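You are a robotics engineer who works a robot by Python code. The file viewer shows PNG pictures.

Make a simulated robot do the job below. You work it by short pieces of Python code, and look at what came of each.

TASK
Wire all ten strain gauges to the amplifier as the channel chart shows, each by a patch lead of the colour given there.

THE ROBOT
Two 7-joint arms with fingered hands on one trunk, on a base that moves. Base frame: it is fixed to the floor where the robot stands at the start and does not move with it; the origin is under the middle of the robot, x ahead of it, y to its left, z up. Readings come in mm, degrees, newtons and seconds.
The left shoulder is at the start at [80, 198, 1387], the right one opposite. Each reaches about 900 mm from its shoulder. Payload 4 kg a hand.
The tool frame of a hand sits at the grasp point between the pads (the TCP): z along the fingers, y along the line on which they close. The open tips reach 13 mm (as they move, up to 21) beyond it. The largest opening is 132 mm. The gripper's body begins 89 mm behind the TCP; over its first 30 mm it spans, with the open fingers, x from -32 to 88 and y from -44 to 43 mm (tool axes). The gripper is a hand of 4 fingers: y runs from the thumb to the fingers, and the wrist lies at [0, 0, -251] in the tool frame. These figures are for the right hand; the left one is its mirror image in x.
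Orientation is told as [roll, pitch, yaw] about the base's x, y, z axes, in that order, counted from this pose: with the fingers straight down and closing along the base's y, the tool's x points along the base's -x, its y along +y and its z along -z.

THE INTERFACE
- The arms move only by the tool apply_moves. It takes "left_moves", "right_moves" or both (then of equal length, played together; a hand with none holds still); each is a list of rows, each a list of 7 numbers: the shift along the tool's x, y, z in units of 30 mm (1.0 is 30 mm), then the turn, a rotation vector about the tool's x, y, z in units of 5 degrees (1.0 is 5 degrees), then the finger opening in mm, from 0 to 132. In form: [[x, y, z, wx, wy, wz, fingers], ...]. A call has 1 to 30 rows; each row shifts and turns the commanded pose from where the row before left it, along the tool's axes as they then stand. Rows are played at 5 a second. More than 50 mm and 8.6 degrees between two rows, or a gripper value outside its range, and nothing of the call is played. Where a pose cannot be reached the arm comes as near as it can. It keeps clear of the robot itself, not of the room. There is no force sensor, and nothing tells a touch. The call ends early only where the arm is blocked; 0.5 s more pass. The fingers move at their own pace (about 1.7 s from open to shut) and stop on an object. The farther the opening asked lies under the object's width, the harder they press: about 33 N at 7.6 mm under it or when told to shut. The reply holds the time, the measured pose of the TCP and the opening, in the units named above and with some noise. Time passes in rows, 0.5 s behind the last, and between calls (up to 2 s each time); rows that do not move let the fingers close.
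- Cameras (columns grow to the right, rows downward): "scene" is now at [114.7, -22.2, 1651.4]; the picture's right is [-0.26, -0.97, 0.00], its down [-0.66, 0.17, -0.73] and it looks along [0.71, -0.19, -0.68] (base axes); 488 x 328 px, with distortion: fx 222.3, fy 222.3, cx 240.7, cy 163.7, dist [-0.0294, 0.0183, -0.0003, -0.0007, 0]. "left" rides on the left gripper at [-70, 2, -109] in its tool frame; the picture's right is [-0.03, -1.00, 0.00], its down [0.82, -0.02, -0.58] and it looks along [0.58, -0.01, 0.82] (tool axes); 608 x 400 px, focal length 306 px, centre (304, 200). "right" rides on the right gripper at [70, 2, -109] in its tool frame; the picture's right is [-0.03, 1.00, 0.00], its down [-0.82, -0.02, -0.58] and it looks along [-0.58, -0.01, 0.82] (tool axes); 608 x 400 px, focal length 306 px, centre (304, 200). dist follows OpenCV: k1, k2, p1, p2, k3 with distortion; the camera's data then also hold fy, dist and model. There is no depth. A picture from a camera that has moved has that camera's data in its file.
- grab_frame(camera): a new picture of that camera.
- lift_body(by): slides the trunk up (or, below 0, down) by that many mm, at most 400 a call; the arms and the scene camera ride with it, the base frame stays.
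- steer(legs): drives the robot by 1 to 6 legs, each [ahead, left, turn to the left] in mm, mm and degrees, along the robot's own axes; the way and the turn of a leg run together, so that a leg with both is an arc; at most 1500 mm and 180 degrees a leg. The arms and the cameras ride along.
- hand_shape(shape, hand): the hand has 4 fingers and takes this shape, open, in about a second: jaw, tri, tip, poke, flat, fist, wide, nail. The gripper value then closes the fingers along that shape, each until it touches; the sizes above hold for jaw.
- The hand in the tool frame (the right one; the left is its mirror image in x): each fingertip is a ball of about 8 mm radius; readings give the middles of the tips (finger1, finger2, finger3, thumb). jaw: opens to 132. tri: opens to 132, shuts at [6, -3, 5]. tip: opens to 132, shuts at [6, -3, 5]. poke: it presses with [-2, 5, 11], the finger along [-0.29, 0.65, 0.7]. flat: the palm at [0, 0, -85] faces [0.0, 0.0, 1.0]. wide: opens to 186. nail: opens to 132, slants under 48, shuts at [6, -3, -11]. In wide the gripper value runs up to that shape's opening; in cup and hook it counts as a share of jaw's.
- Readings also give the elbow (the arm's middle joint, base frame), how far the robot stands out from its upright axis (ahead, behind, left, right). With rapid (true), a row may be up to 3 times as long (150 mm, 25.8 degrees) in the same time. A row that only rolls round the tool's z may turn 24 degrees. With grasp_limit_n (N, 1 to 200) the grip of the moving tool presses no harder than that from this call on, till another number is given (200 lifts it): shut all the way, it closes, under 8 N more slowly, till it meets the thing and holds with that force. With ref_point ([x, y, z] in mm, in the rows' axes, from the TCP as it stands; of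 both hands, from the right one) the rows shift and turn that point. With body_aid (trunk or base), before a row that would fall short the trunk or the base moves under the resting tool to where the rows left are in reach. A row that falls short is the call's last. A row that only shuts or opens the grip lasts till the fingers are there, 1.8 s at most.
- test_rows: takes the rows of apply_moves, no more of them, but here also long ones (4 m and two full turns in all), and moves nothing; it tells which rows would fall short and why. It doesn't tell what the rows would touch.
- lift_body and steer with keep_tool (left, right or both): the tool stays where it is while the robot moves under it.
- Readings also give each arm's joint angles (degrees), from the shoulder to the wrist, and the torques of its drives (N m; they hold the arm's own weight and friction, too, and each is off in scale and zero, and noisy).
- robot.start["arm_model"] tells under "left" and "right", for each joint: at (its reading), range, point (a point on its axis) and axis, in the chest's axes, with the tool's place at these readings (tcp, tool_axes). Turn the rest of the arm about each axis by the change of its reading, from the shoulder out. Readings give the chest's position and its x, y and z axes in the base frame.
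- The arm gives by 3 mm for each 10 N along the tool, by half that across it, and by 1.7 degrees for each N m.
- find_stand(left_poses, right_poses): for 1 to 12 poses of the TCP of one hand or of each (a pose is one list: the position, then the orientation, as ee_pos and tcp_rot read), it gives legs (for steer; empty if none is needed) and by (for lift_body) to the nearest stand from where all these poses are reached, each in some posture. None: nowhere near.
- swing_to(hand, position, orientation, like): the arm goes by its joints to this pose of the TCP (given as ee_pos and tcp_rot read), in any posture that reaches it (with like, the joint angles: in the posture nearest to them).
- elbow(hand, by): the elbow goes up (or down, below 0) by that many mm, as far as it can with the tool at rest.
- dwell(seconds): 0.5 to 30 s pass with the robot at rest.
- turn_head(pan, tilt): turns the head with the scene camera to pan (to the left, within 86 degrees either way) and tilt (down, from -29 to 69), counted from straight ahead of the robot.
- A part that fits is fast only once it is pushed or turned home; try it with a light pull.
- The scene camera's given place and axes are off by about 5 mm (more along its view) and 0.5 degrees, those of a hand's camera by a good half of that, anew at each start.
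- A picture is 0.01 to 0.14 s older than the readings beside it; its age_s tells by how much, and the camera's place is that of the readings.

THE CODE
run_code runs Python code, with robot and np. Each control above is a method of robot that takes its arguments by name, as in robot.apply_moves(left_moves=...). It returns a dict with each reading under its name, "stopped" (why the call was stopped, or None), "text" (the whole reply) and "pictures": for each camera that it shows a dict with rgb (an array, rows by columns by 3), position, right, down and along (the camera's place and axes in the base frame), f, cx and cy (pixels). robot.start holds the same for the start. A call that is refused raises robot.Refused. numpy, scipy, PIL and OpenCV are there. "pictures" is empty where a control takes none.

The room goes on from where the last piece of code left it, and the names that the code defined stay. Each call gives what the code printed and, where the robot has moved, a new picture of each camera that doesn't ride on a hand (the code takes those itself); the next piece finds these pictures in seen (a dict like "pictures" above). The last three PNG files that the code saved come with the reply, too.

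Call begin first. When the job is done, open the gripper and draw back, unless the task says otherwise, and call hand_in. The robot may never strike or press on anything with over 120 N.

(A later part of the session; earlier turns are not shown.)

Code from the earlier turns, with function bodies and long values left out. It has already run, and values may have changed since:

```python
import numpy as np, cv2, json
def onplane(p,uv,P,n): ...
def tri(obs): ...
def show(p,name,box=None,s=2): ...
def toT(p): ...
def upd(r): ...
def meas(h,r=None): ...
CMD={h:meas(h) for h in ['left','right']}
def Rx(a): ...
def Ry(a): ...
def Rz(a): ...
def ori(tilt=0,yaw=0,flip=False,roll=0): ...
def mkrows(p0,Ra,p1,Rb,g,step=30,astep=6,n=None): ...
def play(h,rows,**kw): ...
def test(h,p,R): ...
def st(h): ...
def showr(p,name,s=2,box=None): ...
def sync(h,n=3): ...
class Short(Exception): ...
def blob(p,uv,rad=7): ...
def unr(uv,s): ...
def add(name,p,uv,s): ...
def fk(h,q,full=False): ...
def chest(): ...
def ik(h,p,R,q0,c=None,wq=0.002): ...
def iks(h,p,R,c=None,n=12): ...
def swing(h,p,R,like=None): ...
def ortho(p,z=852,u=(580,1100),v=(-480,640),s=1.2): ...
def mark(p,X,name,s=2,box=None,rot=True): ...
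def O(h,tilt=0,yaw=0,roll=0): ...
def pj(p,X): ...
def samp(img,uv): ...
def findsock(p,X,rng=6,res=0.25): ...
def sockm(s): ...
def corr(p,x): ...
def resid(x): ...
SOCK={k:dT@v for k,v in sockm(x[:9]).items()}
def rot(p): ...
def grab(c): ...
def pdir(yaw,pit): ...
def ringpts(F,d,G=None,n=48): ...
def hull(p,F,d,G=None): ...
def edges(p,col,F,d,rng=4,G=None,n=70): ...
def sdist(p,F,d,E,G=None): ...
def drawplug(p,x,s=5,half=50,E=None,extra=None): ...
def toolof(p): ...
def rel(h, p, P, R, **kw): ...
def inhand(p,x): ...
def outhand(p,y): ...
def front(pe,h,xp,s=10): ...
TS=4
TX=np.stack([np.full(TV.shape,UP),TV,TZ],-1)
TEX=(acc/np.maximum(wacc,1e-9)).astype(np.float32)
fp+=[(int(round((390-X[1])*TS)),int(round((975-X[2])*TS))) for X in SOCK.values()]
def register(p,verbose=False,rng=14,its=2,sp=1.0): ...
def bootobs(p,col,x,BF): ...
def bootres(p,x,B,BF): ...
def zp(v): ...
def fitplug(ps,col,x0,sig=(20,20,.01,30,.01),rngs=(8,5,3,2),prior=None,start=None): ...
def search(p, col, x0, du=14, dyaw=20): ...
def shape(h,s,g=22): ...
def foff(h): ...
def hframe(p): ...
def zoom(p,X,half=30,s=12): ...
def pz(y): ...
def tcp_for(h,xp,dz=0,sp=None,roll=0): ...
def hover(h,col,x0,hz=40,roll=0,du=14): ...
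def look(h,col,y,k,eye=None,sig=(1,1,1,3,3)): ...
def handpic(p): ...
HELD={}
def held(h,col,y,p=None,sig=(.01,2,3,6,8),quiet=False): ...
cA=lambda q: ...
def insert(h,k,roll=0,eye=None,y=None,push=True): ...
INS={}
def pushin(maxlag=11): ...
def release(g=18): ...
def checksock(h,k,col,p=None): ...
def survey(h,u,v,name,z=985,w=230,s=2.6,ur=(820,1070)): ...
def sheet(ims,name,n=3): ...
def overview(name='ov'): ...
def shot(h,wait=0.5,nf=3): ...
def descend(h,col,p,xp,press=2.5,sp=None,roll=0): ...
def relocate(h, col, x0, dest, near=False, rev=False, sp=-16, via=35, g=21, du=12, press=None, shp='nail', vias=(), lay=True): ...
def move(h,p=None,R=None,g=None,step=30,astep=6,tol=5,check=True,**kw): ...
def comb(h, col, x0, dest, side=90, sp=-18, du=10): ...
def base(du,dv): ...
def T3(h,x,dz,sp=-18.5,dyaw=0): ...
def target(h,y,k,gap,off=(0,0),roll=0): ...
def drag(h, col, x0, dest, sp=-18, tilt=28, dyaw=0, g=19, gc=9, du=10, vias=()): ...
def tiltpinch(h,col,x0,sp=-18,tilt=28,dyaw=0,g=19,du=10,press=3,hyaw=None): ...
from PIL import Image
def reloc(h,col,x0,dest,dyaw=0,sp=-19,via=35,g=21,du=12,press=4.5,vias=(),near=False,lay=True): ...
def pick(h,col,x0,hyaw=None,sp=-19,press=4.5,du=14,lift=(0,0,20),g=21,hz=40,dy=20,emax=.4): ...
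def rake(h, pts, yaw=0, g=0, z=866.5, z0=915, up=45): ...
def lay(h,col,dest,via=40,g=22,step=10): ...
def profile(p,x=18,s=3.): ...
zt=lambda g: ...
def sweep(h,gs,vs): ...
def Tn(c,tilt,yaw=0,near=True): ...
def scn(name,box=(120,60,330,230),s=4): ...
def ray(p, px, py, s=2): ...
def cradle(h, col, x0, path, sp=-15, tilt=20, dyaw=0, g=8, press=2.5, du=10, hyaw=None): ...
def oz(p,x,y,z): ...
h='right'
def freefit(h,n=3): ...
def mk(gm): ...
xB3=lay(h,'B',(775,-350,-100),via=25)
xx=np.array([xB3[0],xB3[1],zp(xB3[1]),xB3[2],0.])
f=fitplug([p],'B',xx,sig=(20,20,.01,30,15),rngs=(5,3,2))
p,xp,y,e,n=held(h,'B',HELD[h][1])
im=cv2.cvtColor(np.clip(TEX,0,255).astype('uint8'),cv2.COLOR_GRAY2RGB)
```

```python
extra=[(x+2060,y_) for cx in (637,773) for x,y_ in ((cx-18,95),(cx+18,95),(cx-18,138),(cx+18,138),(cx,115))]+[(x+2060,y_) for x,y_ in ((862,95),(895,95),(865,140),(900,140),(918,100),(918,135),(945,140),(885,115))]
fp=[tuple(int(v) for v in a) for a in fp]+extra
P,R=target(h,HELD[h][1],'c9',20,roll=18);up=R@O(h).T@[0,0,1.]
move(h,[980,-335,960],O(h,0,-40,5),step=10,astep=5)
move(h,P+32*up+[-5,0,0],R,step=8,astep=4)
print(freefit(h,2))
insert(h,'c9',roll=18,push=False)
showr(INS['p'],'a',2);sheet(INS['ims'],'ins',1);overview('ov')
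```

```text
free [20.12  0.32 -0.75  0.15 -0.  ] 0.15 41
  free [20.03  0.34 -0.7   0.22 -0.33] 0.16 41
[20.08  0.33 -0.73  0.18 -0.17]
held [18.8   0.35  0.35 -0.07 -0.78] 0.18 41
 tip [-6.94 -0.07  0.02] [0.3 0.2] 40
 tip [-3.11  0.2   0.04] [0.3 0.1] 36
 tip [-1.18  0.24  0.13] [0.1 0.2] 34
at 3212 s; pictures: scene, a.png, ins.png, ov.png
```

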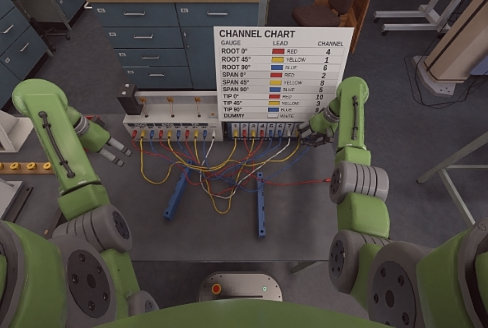

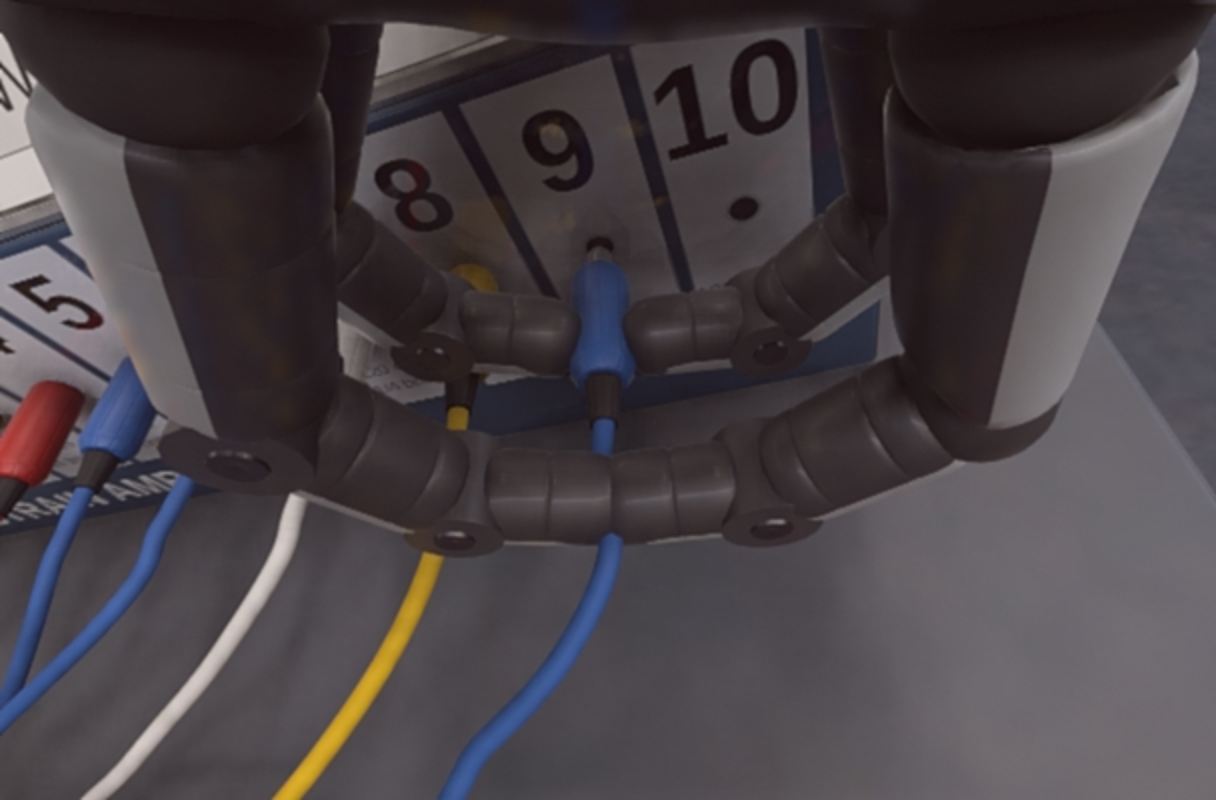

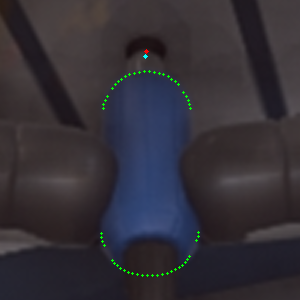

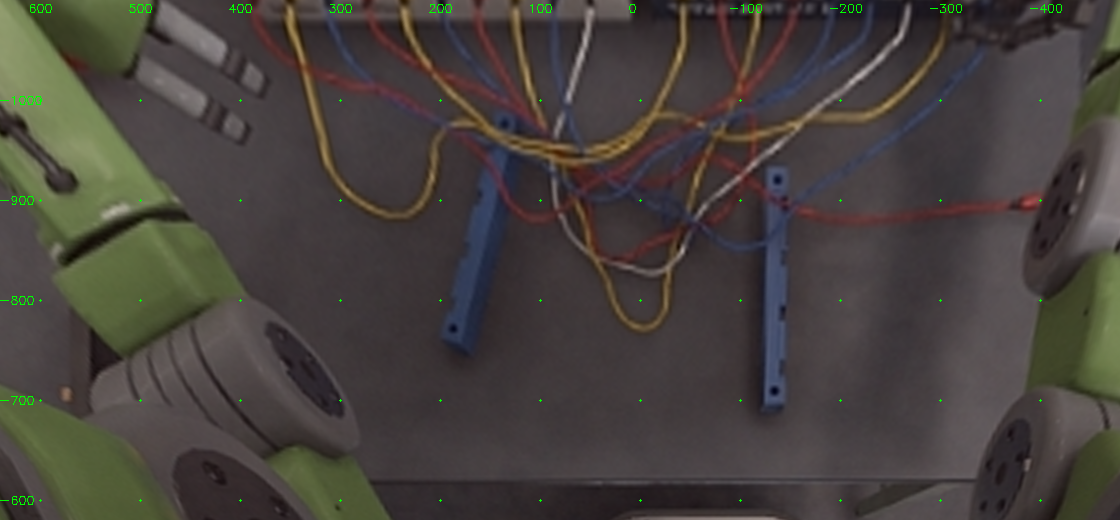

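```python
ok=pushin();print(ok)
if ok:
    p,xp=release();showr(p,'a',2)
    move(h,CMD[h][0]+[-40,0,45],step=15)
    p=survey(h,900,-345,'s',z=1000,w=150,s=3,ur=(840,1070))
```

```text
dep 1.0 lag -0.2 tip [1.  0.2 0. ] ang [ 0.3 -0.2] inh [18.8  0.3  0.3 -0.1 -1.3] 0.26 41 34
  dep 2.4 lag 0.4 tip [2.4 0.2 0. ] ang [ 0.3 -0.3] inh [18.8  0.3  0.2 -0.1 -1.4] 0.23 41 27
  dep 4.0 lag 0.8 tip [4.  0.3 0. ] ang [0.5 0.7] inh [18.8  0.4  0.5  0.3 -0.6] 0.27 41 29
  dep 4.8 lag 1.9 tip [ 4.9  0.2 -0.1] ang [0.3 0.9] inh [18.8  0.3  0.5  0.  -0.5] 0.17 41 26
  dep 5.7 lag 3.0 tip [ 5.8  0.1 -0.1] ang [0.2 1.4] inh [18.8  0.4  0.4  0.1  0.2] 0.16 41 23
  dep 8.5 lag 1.8 tip [ 9.   0.5 -0.5] ang [0.7 0.5] inh [18.8  0.4  0.2  0.3 -0.6] 0.18 36 11
  dep 10.0 lag 2.1 tip [10.2  0.6 -0.3] ang [0.9 0.4] inh [18.8  0.5  0.1  0.5 -0.8] 0.28 32 12
  dep 10.0 lag 3.7 tip [10.1  0.1 -0.1] ang [0.3 0.1] inh [18.8  0.3 -0.1 -0.  -1. ] 0.16 35 10
True
  after pull dep 10.0
c9 B face-socket [-0.42  0.1  -0.  ] [0.  0.6] 0.23 60 31
at 3229 s; pictures: scene, ins.png, a.png, s.png
```

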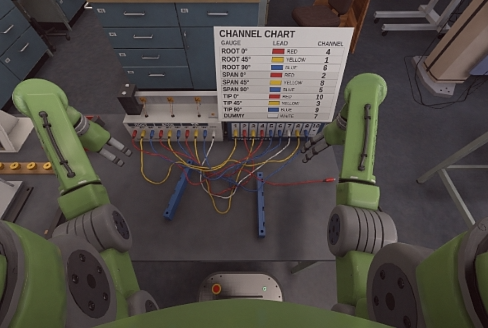

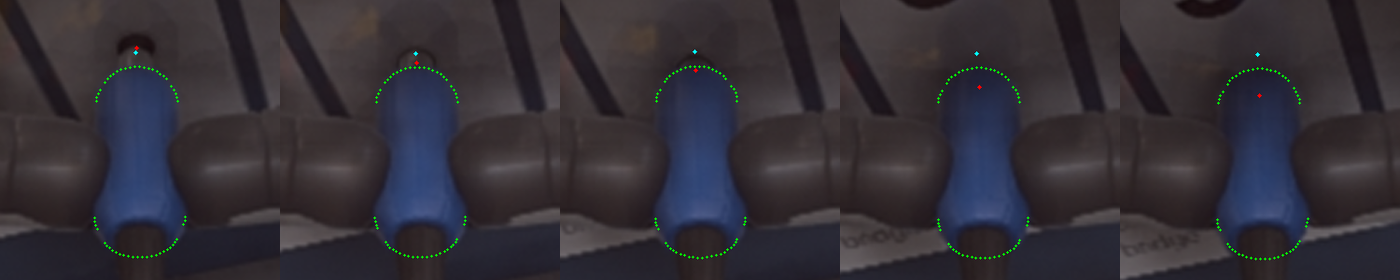

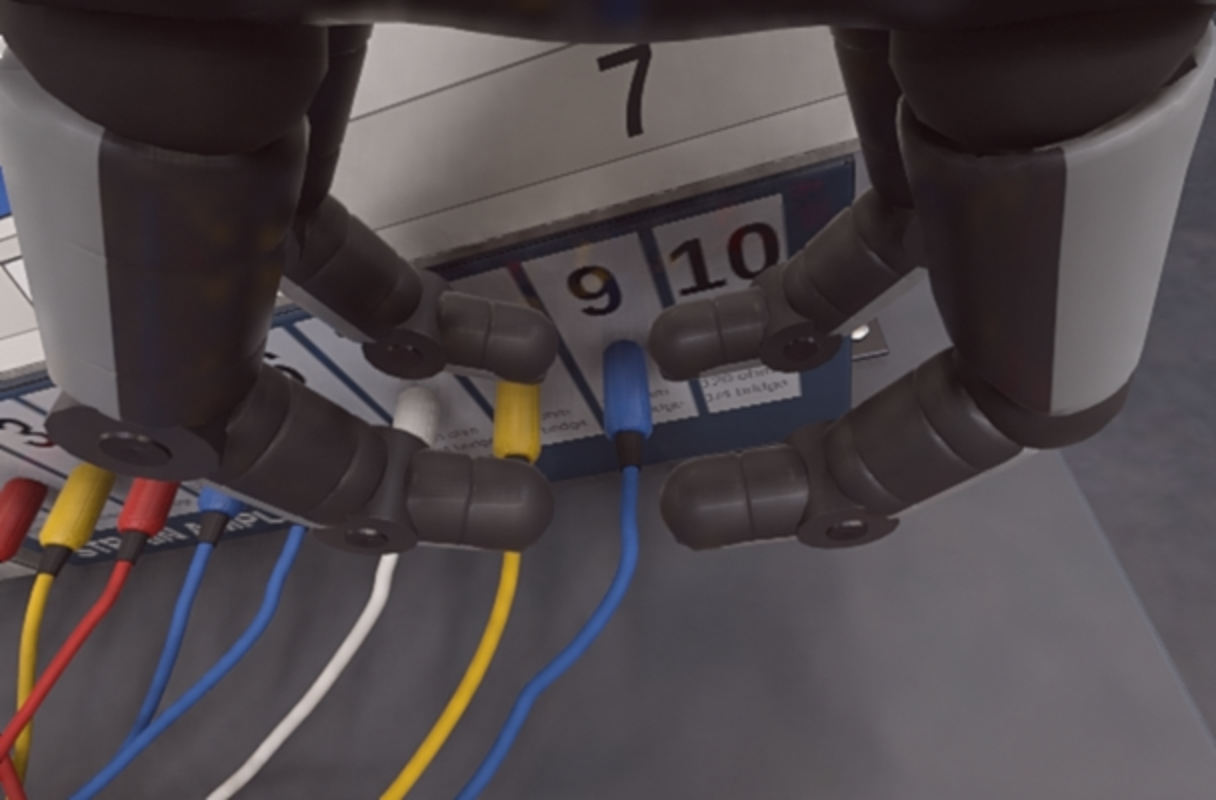

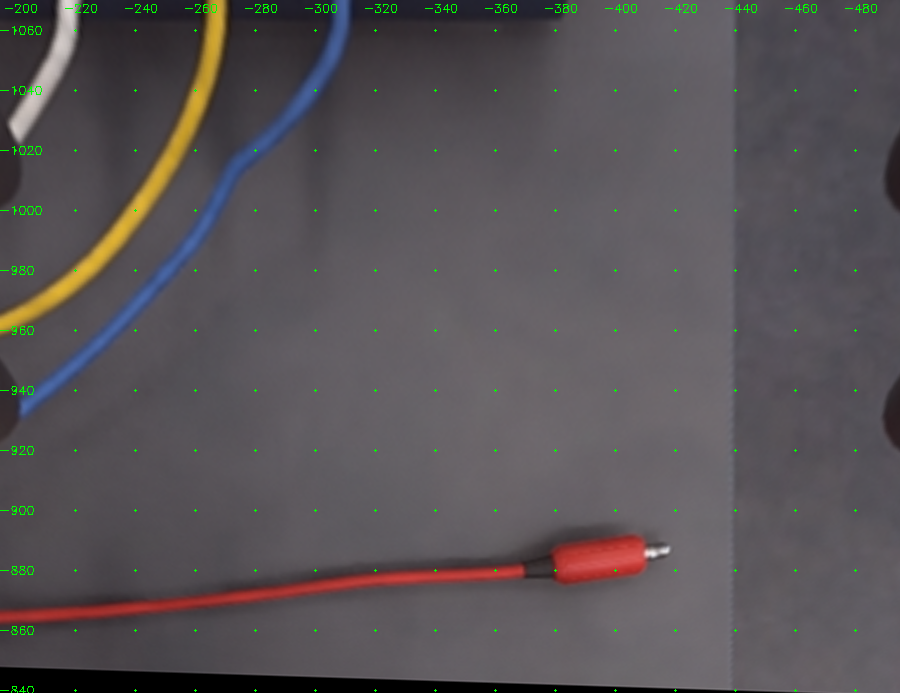

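```python
upd(robot.steer(legs=[[-60,0,0]],keep_tool='right'));sync('left',1);sync('right',1)
move(h,[885,-365,965],O(h,0,-55),g=60,step=20)
y=pick(h,'R',[886,-409,-81],hz=45)
```

```text
hover [ 885.4  -411.11  857.7   -82.      0.  ] 0.13 60 0
down 0.23 60 0 [19.47 -0.69 -0.68  0.56  0.02]
held [19.47  0.05  1.46  1.77  2.81] 0.17 45
free fit [18.84  0.07  1.92  1.74  1.73]
held [19.09  0.07  1.73  1.76  2.04] 0.18 45
seat 1.0
at 3247 s; pictures: scene, pick.png
```

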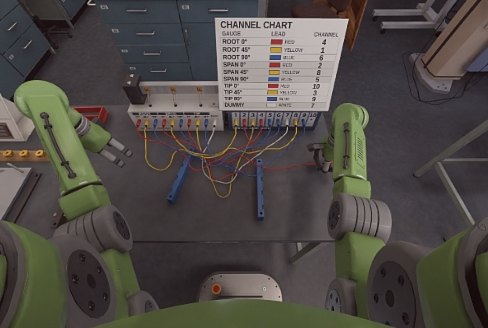

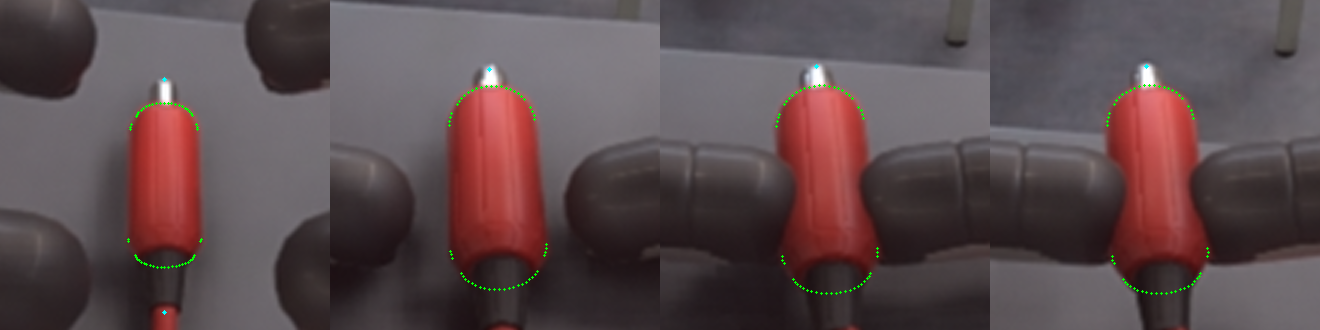

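```python
p,xp,y,e,n=held(h,'R',np.array([18.7,.07,2,1.7,1.6]));HELD[h]=('R',y)
move(h,[900,-365,940],O(h,0,-70),step=10,astep=4)
base(65,0);print(CMD[h][0])
p,xp,y,e,n=held(h,'R',HELD[h][1]);HELD[h]=('R',y)
P,R=target(h,HELD[h][1],'c10',20,roll=18);up=R@O(h).T@[0,0,1.]
move(h,[980,-365,950],O(h,0,-30,8),step=10,astep=5)
move(h,P+30*up+[-5,0,0],R,step=8,astep=4)
print(freefit(h,2))
insert(h,'c10',roll=18,push=False)
showr(INS['p'],'a',2);sheet(INS['ims'],'ins',1);overview('ov')
```

```text
held [18.7   0.08  2.04  1.72  1.64] 0.17 45
chest [ 419.68  -65.21 1343.3 ]
[ 966.05 -363.75  939.4 ]
held [18.7   0.04  2.    1.73  2.07] 0.21 45
  free [18.11  0.13  1.79  1.79  0.77] 0.14 45
  free [18.24  0.13  1.68  1.76  0.91] 0.15 44
[18.17  0.13  1.73  1.78  0.84]
held [18.7   0.06  1.28  1.69  1.15] 0.18 45
 tip [-6.59 -0.8   0.44] [-0.1  0.4] 25
 tip [-3.65  1.21 -0.4 ] [-0.1  0.4] 23
 tip [-1.32  0.04 -0.  ] [-0.2  0.4] 17
at 3265 s; pictures: scene, a.png, ins.png, ov.png
```

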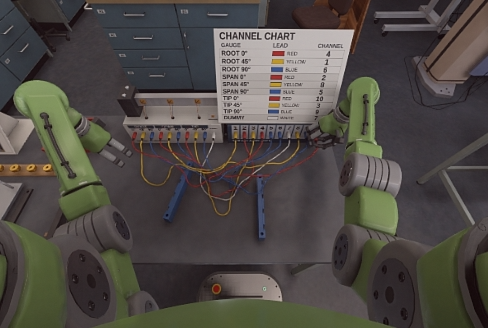

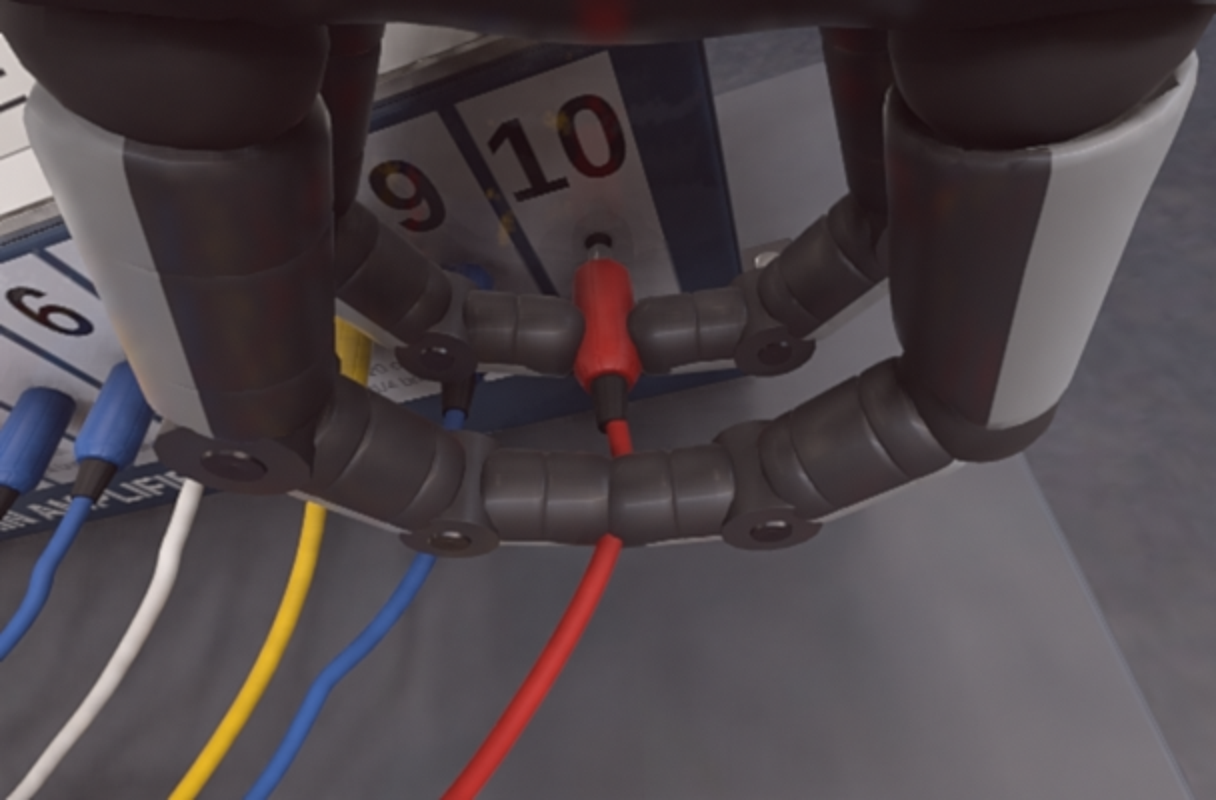

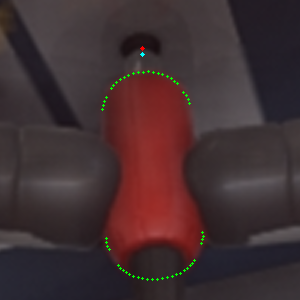

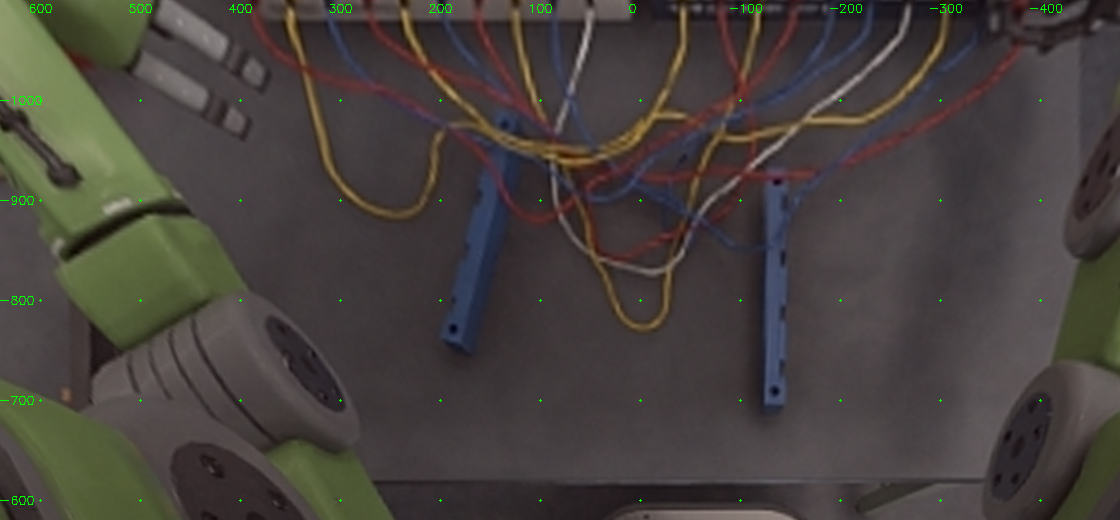

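```python
ok=pushin();print(ok)
if ok:
    p,xp=release();showr(p,'a',2)
```

```text
dep 0.5 lag 0.2 tip [ 0.5 -0.1  0.2] ang [-0.4  0.3] inh [18.7 -0.   1.2  1.5  1.3] 0.27 45 5
  dep 2.4 lag 0.3 tip [ 2.4  0.2 -0.2] ang [0.3 0.8] inh [18.7  0.1  1.   2.   1.3] 0.19 44 12
  dep 3.2 lag 1.1 tip [ 3.6  0.3 -0.4] ang [0.4 0.5] inh [18.7  0.1  0.9  2.   1.2] 0.22 44 15
  dep 4.4 lag 2.0 tip [ 4.7  0.3 -0.3] ang [0.5 0.7] inh [18.7  0.2  0.9  2.1  1.3] 0.25 44 13
  dep 5.4 lag 2.7 tip [ 6.   0.4 -0.6] ang [0.2 0.6] inh [18.7 -0.   0.8  1.8  1.3] 0.23 44 12
  dep 6.0 lag 4.3 tip [ 6.4  0.3 -0.3] ang [0.4 1. ] inh [18.7  0.2  0.8  2.2  1.7] 0.23 44 12
  dep 9.3 lag 2.8 tip [ 9.8  0.4 -0.6] ang [0.3 0.3] inh [18.7  0.1  0.6  2.   1. ] 0.21 42 13
  dep 10.1 lag 3.6 tip [10.6  0.4 -0.5] ang [0.  0.4] inh [18.7 -0.   0.5  1.8  1.2] 0.22 43 14
  dep 10.1 lag 4.9 tip [10.7  0.4 -0.7] ang [-0.   0.4] inh [18.7  0.   0.4  1.7  1.2] 0.2 44 13
True
  after pull dep 10.0
c10 R face-socket [-0.42  0.06 -0.  ] [-0.5 -0.1] 0.13 60 20
at 3279 s; pictures: scene, ins.png, a.png
```

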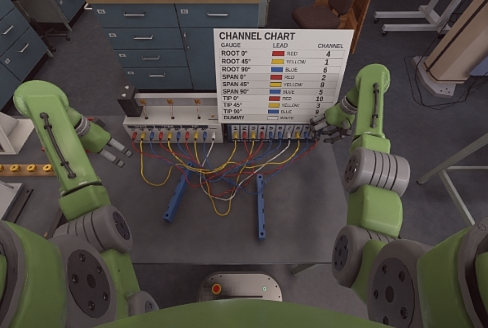

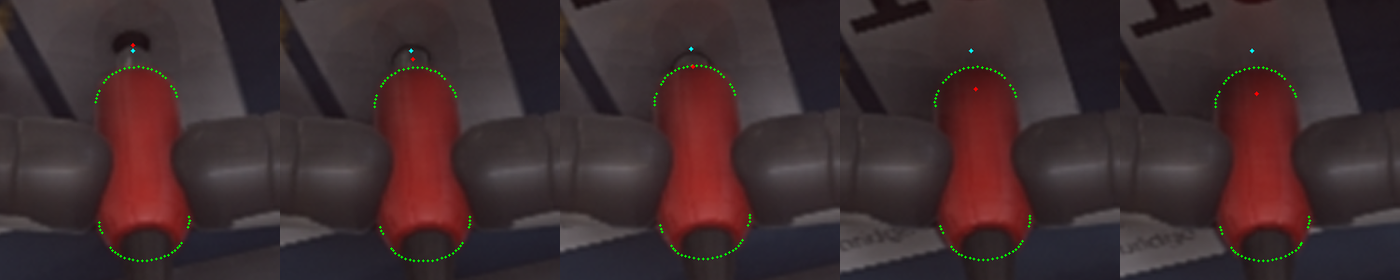

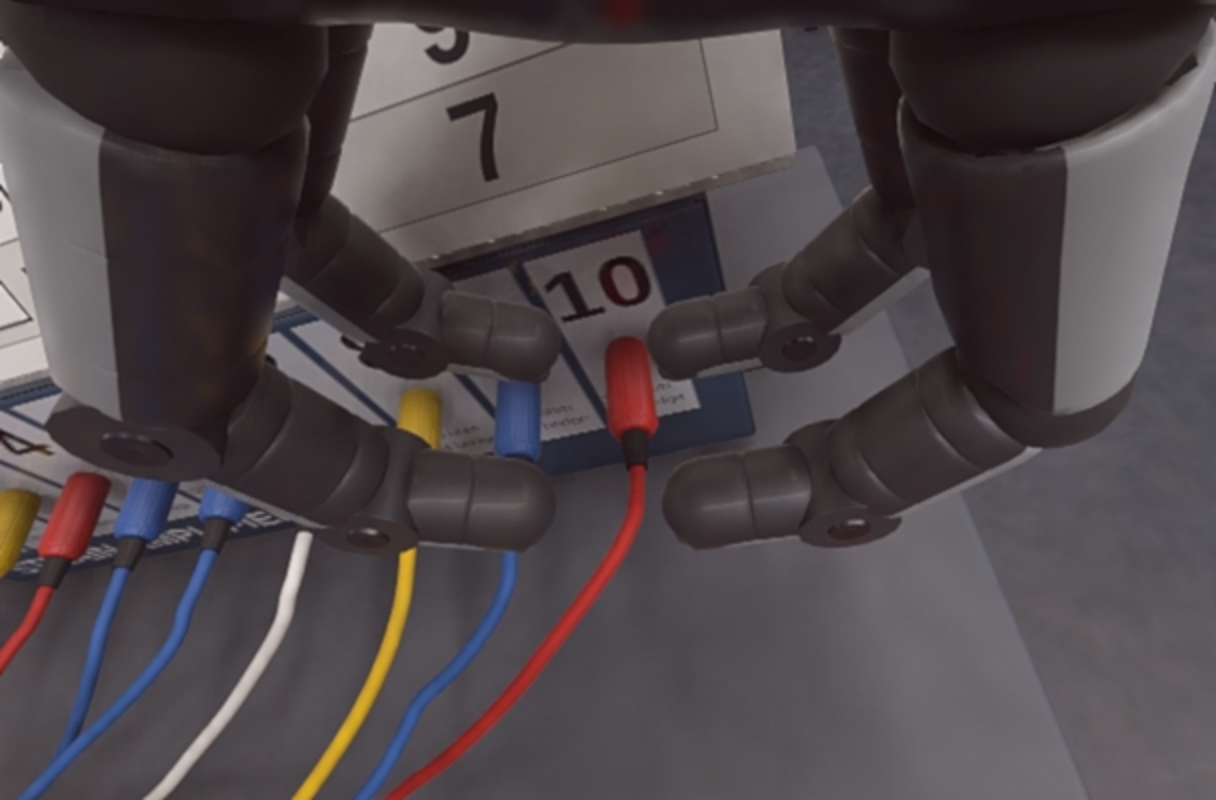

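```python
COL=dict(zip(['g%d'%i for i in range(1,11)],'RYBRYBRYBW'));COL.update(c1='Y',c2='R',c3='Y',c4='R',c5='B',c6='B',c7='W',c8='Y',c9='B',c10='R')
move(h,CMD[h][0]+[-25,0,35],step=12)
shape(h,'jaw',132)
ims=[]
for v,ks in ((-318,['c8','c9','c10']),(-216,['c5','c6','c7']),(-98,['c1','c2','c3','c4'])):
    move(h,[1005,v,1000],O(h,-8),step=20);p=register(shot(h));ims.append(cv2.resize(p['rgb'][::-1,::-1][110:330,150:460],None,fx=2,fy=2,interpolation=cv2.INTER_CUBIC))
    for k in ks: checksock(h,k,COL[k],p)
sheet(ims[::-1],'a',2)
```

```text
c8 Y face-socket [-1.04 -0.05 -0.  ] [ 2.2 -0.9] 0.18 61 44
c9 B face-socket [-0.99 -0.03 -0.  ] [-0.3 -1.3] 0.32 61 44
c10 R face-socket [-0.75 -0.16 -0.  ] [-0.6 -1.8] 0.2 61 44
c5 B face-socket [-0.74 -0.5  -0.  ] [0.1 0.3] 0.16 61 4
c6 B face-socket [-0.82 -0.96 -0.  ] [ 0.9 -0.3] 0.09 61 4
c7 W face-socket [-0.45 -1.29  0.  ] [0.1 0.9] 0.13 39 4
c1 Y face-socket [-0.9  -0.02 -0.  ] [ 0.4 -1. ] 0.11 61 38
c2 R face-socket [-0.93 -0.15 -0.  ] [ 0.6 -1.4] 0.14 60 38
c3 Y face-socket [-1.09 -0.15 -0.  ] [-1.   1.4] 0.14 60 38
c4 R face-socket [-1.17  0.11 -0.  ] [-1.3  1.5] 0.15 61 38
at 3288 s; pictures: scene, a.png
```

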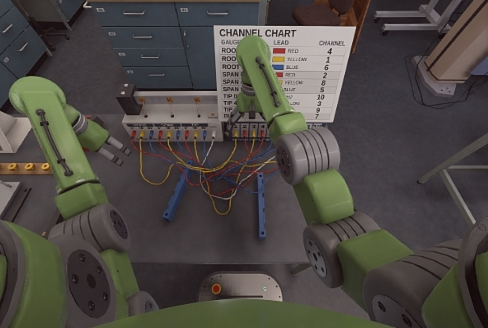

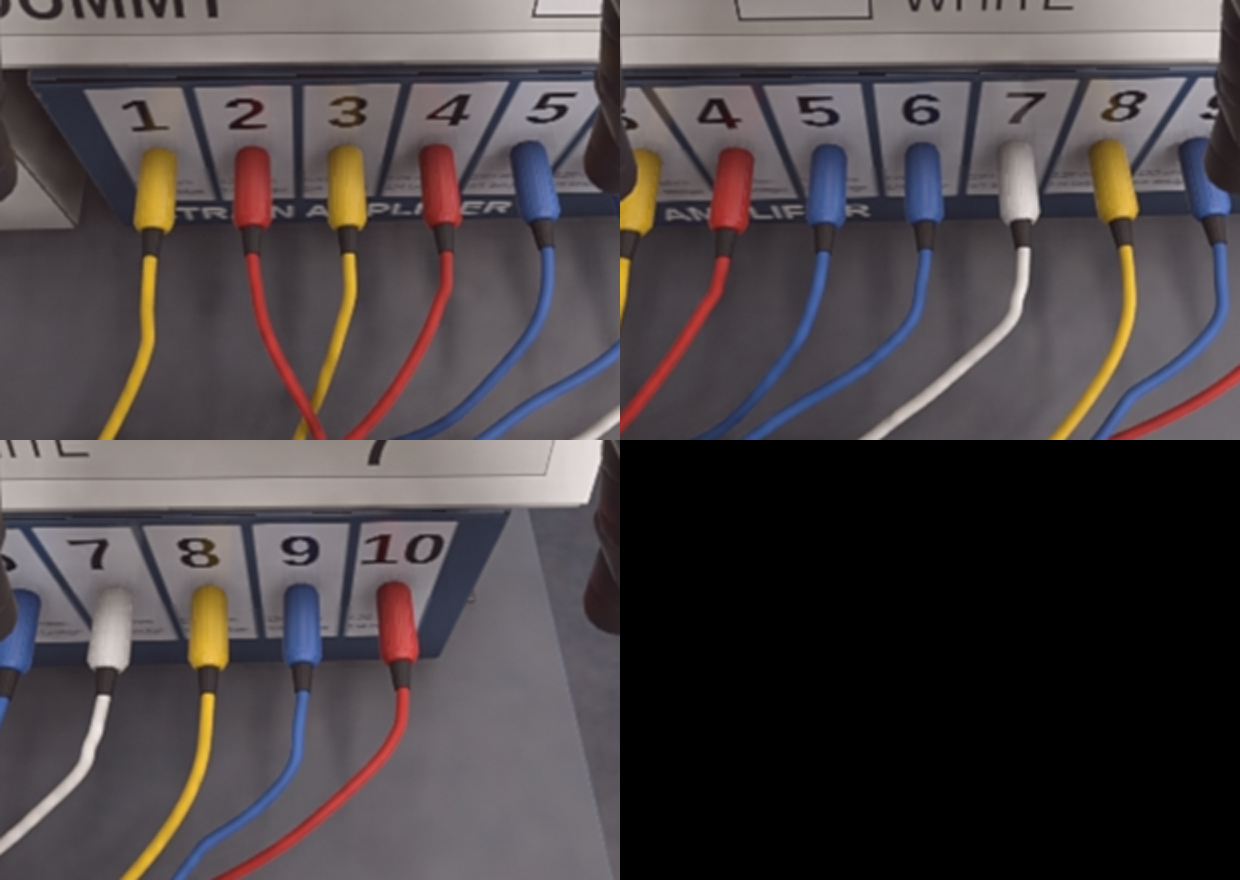

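```python
move(h,[960,-200,1030],O(h,5),step=25);move(h,[900,-420,1040],O(h,15),g=80,step=30)
h='left';shape(h,'jaw',100)
base(0,75)
move(h,[950,340,1020],O(h,0),g=132,step=25)
ims=[]
for v,ks in ((309,['g1','g2','g3']),(207,['g4','g5','g6']),(88,['g7','g8','g9','g10'])):
    move(h,[1003,v,1000],O(h,-8),step=20);p=register(shot(h));ims.append(cv2.resize(p['rgb'][::-1,::-1][110:330,150:460],None,fx=2,fy=2,interpolation=cv2.INTER_CUBIC))
    for k in ks: checksock(h,k,COL[k],p)
sheet(ims,'a',2)
```

```text
chest [ 419.3     7.22 1333.7 ]
g1 R face-socket [-0.45 -0.23 -0.  ] [ 0.8 -1.1] 0.08 61 32
g2 Y face-socket [-0.39 -0.21 -0.  ] [-0.3 -1.1] 0.2 61 32
g3 B face-socket [-0.46 -0.31 -0.  ] [ 0.1 -0.5] 0.21 61 32
g4 R face-socket [-0.62 -0.12 -0.  ] [2.1 0.9] 0.08 61 43
g5 Y face-socket [-0.72 -0.17  0.  ] [1.3 0.6] 0.08 61 43
g6 B face-socket [-0.86 -0.31 -0.  ] [1.6 1.3] 0.15 61 43
g7 R face-socket [-0.4   0.01 -0.  ] [0.3 0.4] 0.15 61 32
g8 Y face-socket [-0.58 -0.12 -0.  ] [-0.2  1.3] 0.13 61 32
g9 B face-socket [-0.73 -0.17 -0.  ] [0.3 0.7] 0.18 61 32
g10 W face-socket [-2.48 -1.76 -0.  ] [26.6 66.7] 1.03 51 32
at 3307 s; pictures: scene, a.png
```

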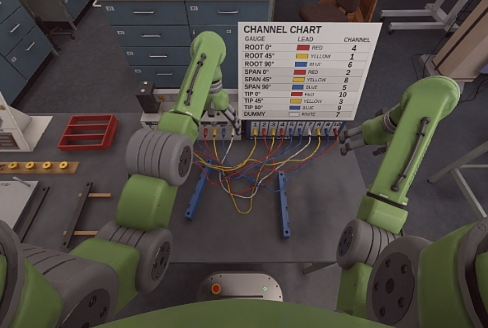

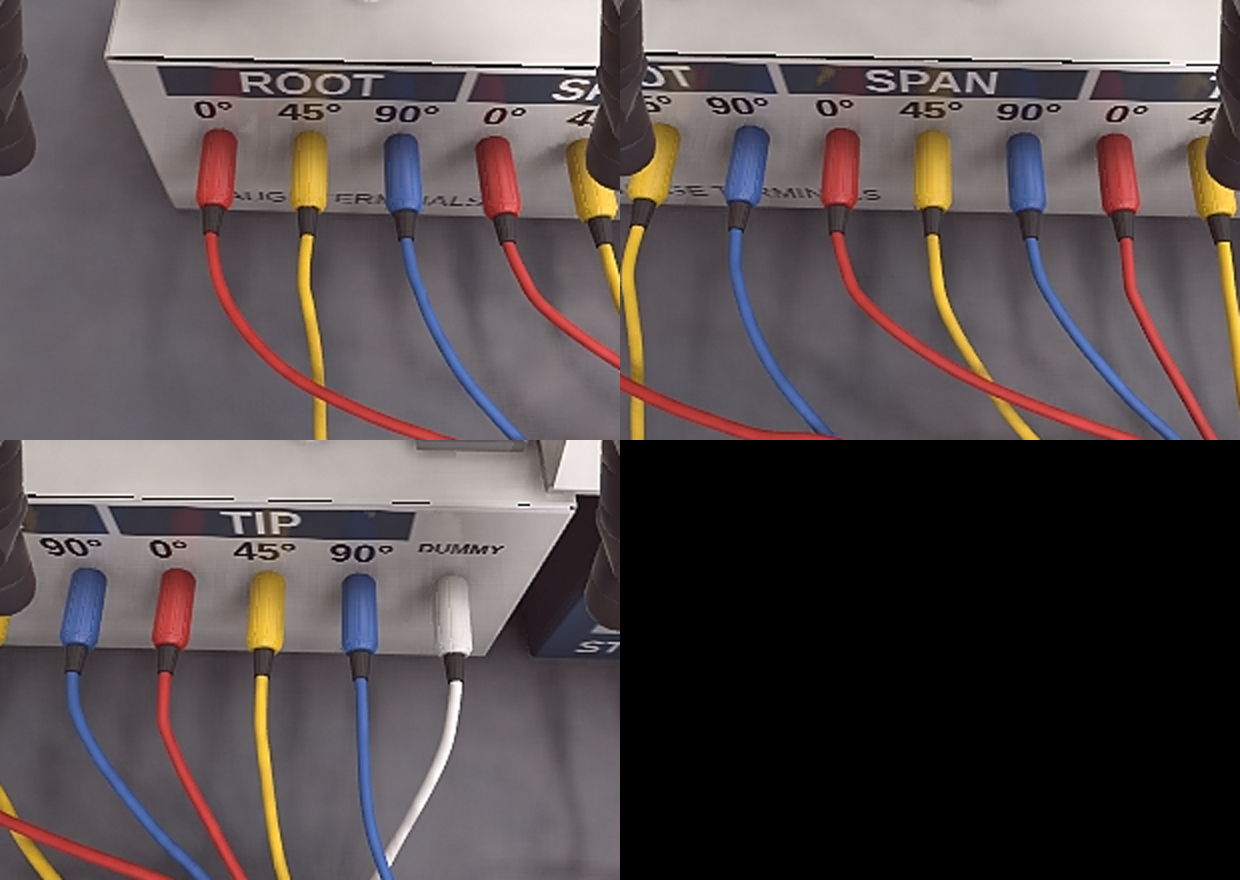

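```python
sheet([drawplug(p,np.r_[SOCK[k]+[-.6,0,0],0,0],5,45) for k in ('g8','g9','g10')],'c',3)
move(h,[960,80,1010],O(h,0),step=20)
upd(robot.steer(legs=[[-90,0,0]],keep_tool='left'));sync('left',1);sync('right',1)
move(h,[905,70,975],O(h,0),step=20);p1=shot(h);showr(p1,'a',2)
move(h,[880,-40,975],O(h,0),step=20);p2=shot(h);showr(p2,'b',2)
```

```text
at 3316 s; pictures: scene, c.png, a.png, b.png
```

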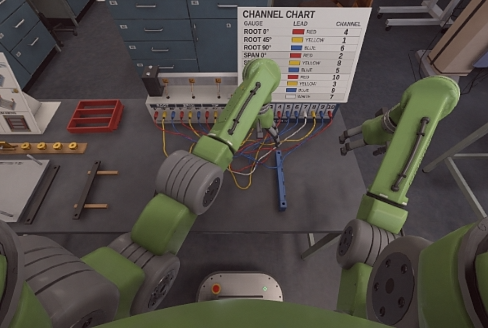

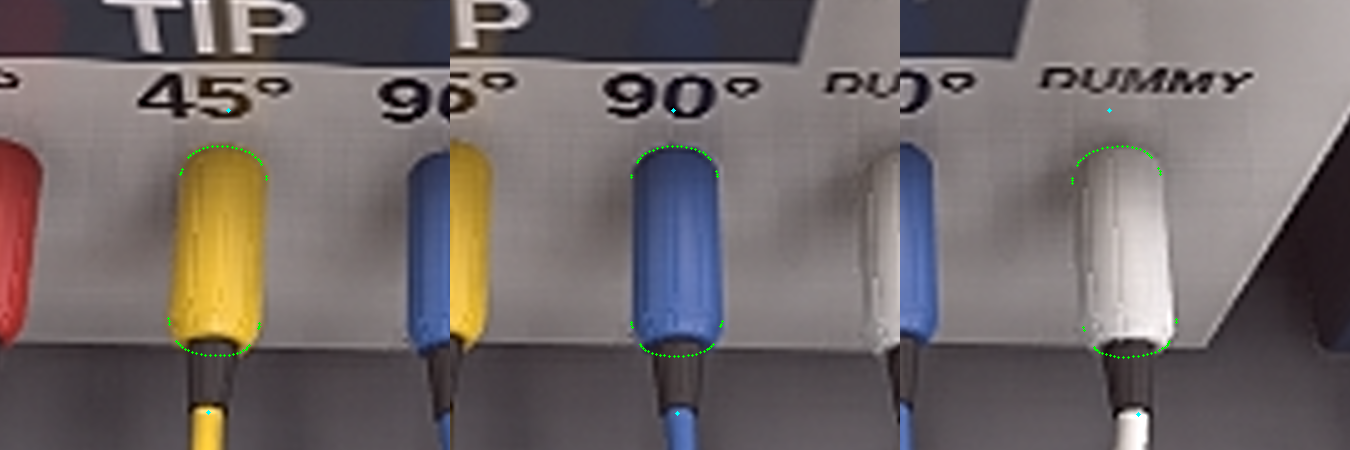

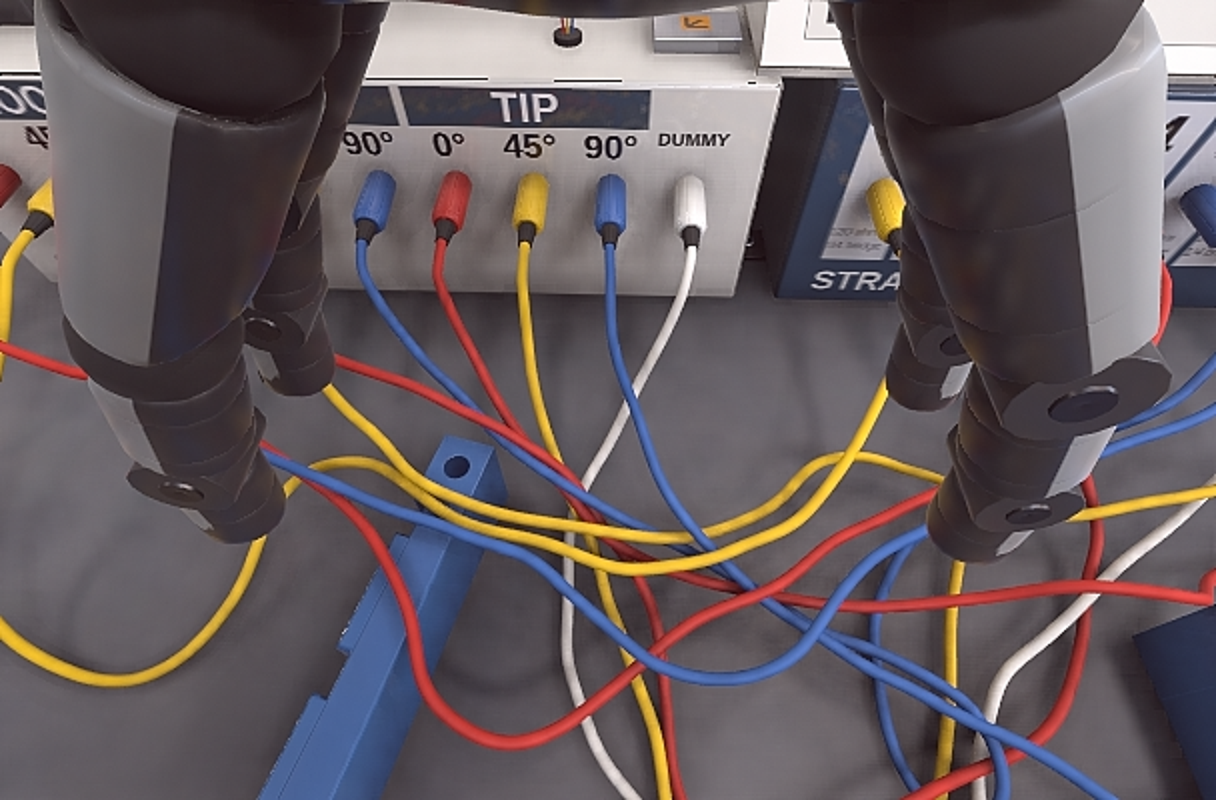

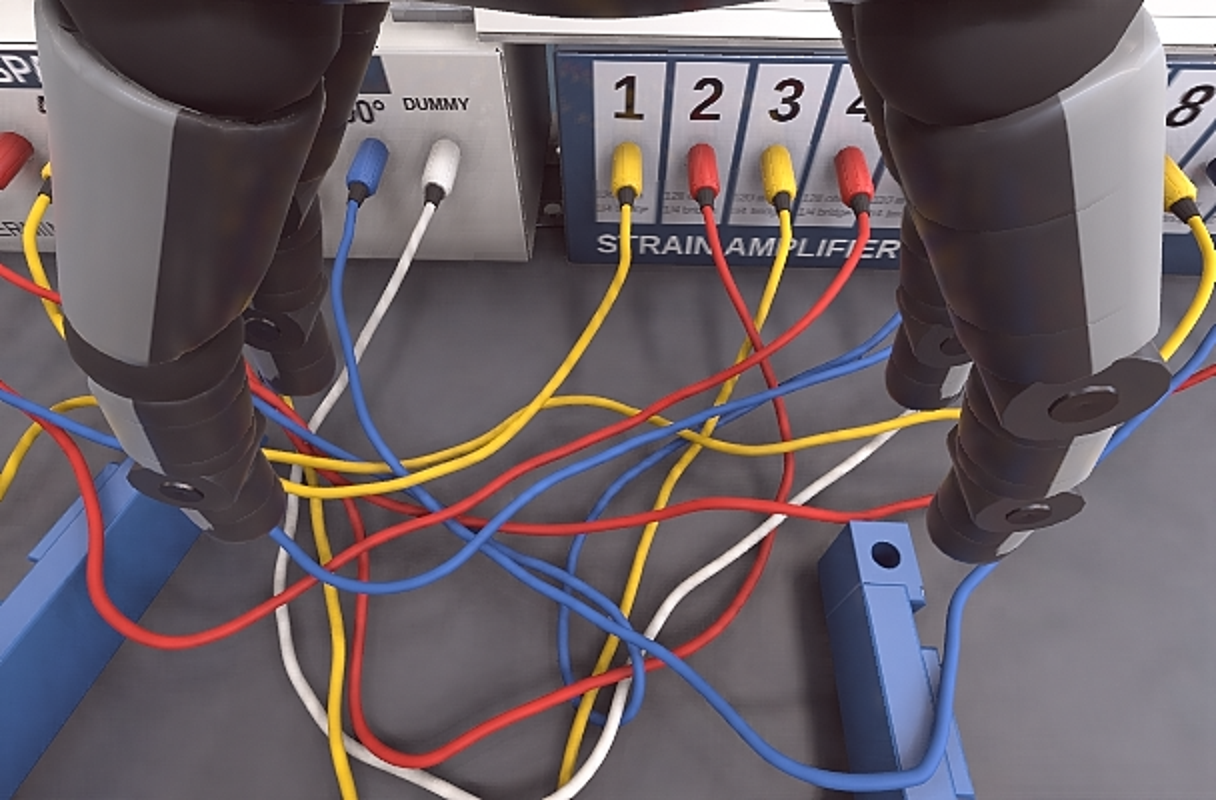

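```python
def zo(p,X,half=70,s=5):
    c=pj(p,np.array(X,float));x0,y0=int(c[0])-half,int(c[1])-half
    M=np.array([[-s,0,s*(x0+2*half)],[0,-s,s*(y0+2*half)]],float)
    return cv2.warpAffine(p['rgb'],M,(2*half*s,2*half*s),flags=cv2.INTER_CUBIC)
views=[]
for pos,R in (([935,75,965],O(h,0,0)),([945,105,965],O(h,0,-85)),([945,45,965],O(h,0,70))):
    try:
        move(h,[pos[0],pos[1],980],R,step=20);move(h,pos,step=10);views.append(shot(h))
    except Short as e: print(e)
for q,nm in zip(views,'abc'): Image.fromarray(zo(q,[945,72,870],95,5)).save(nm+'.png')
```

```text
at 3331 s; pictures: scene, a.png, b.png, c.png
```

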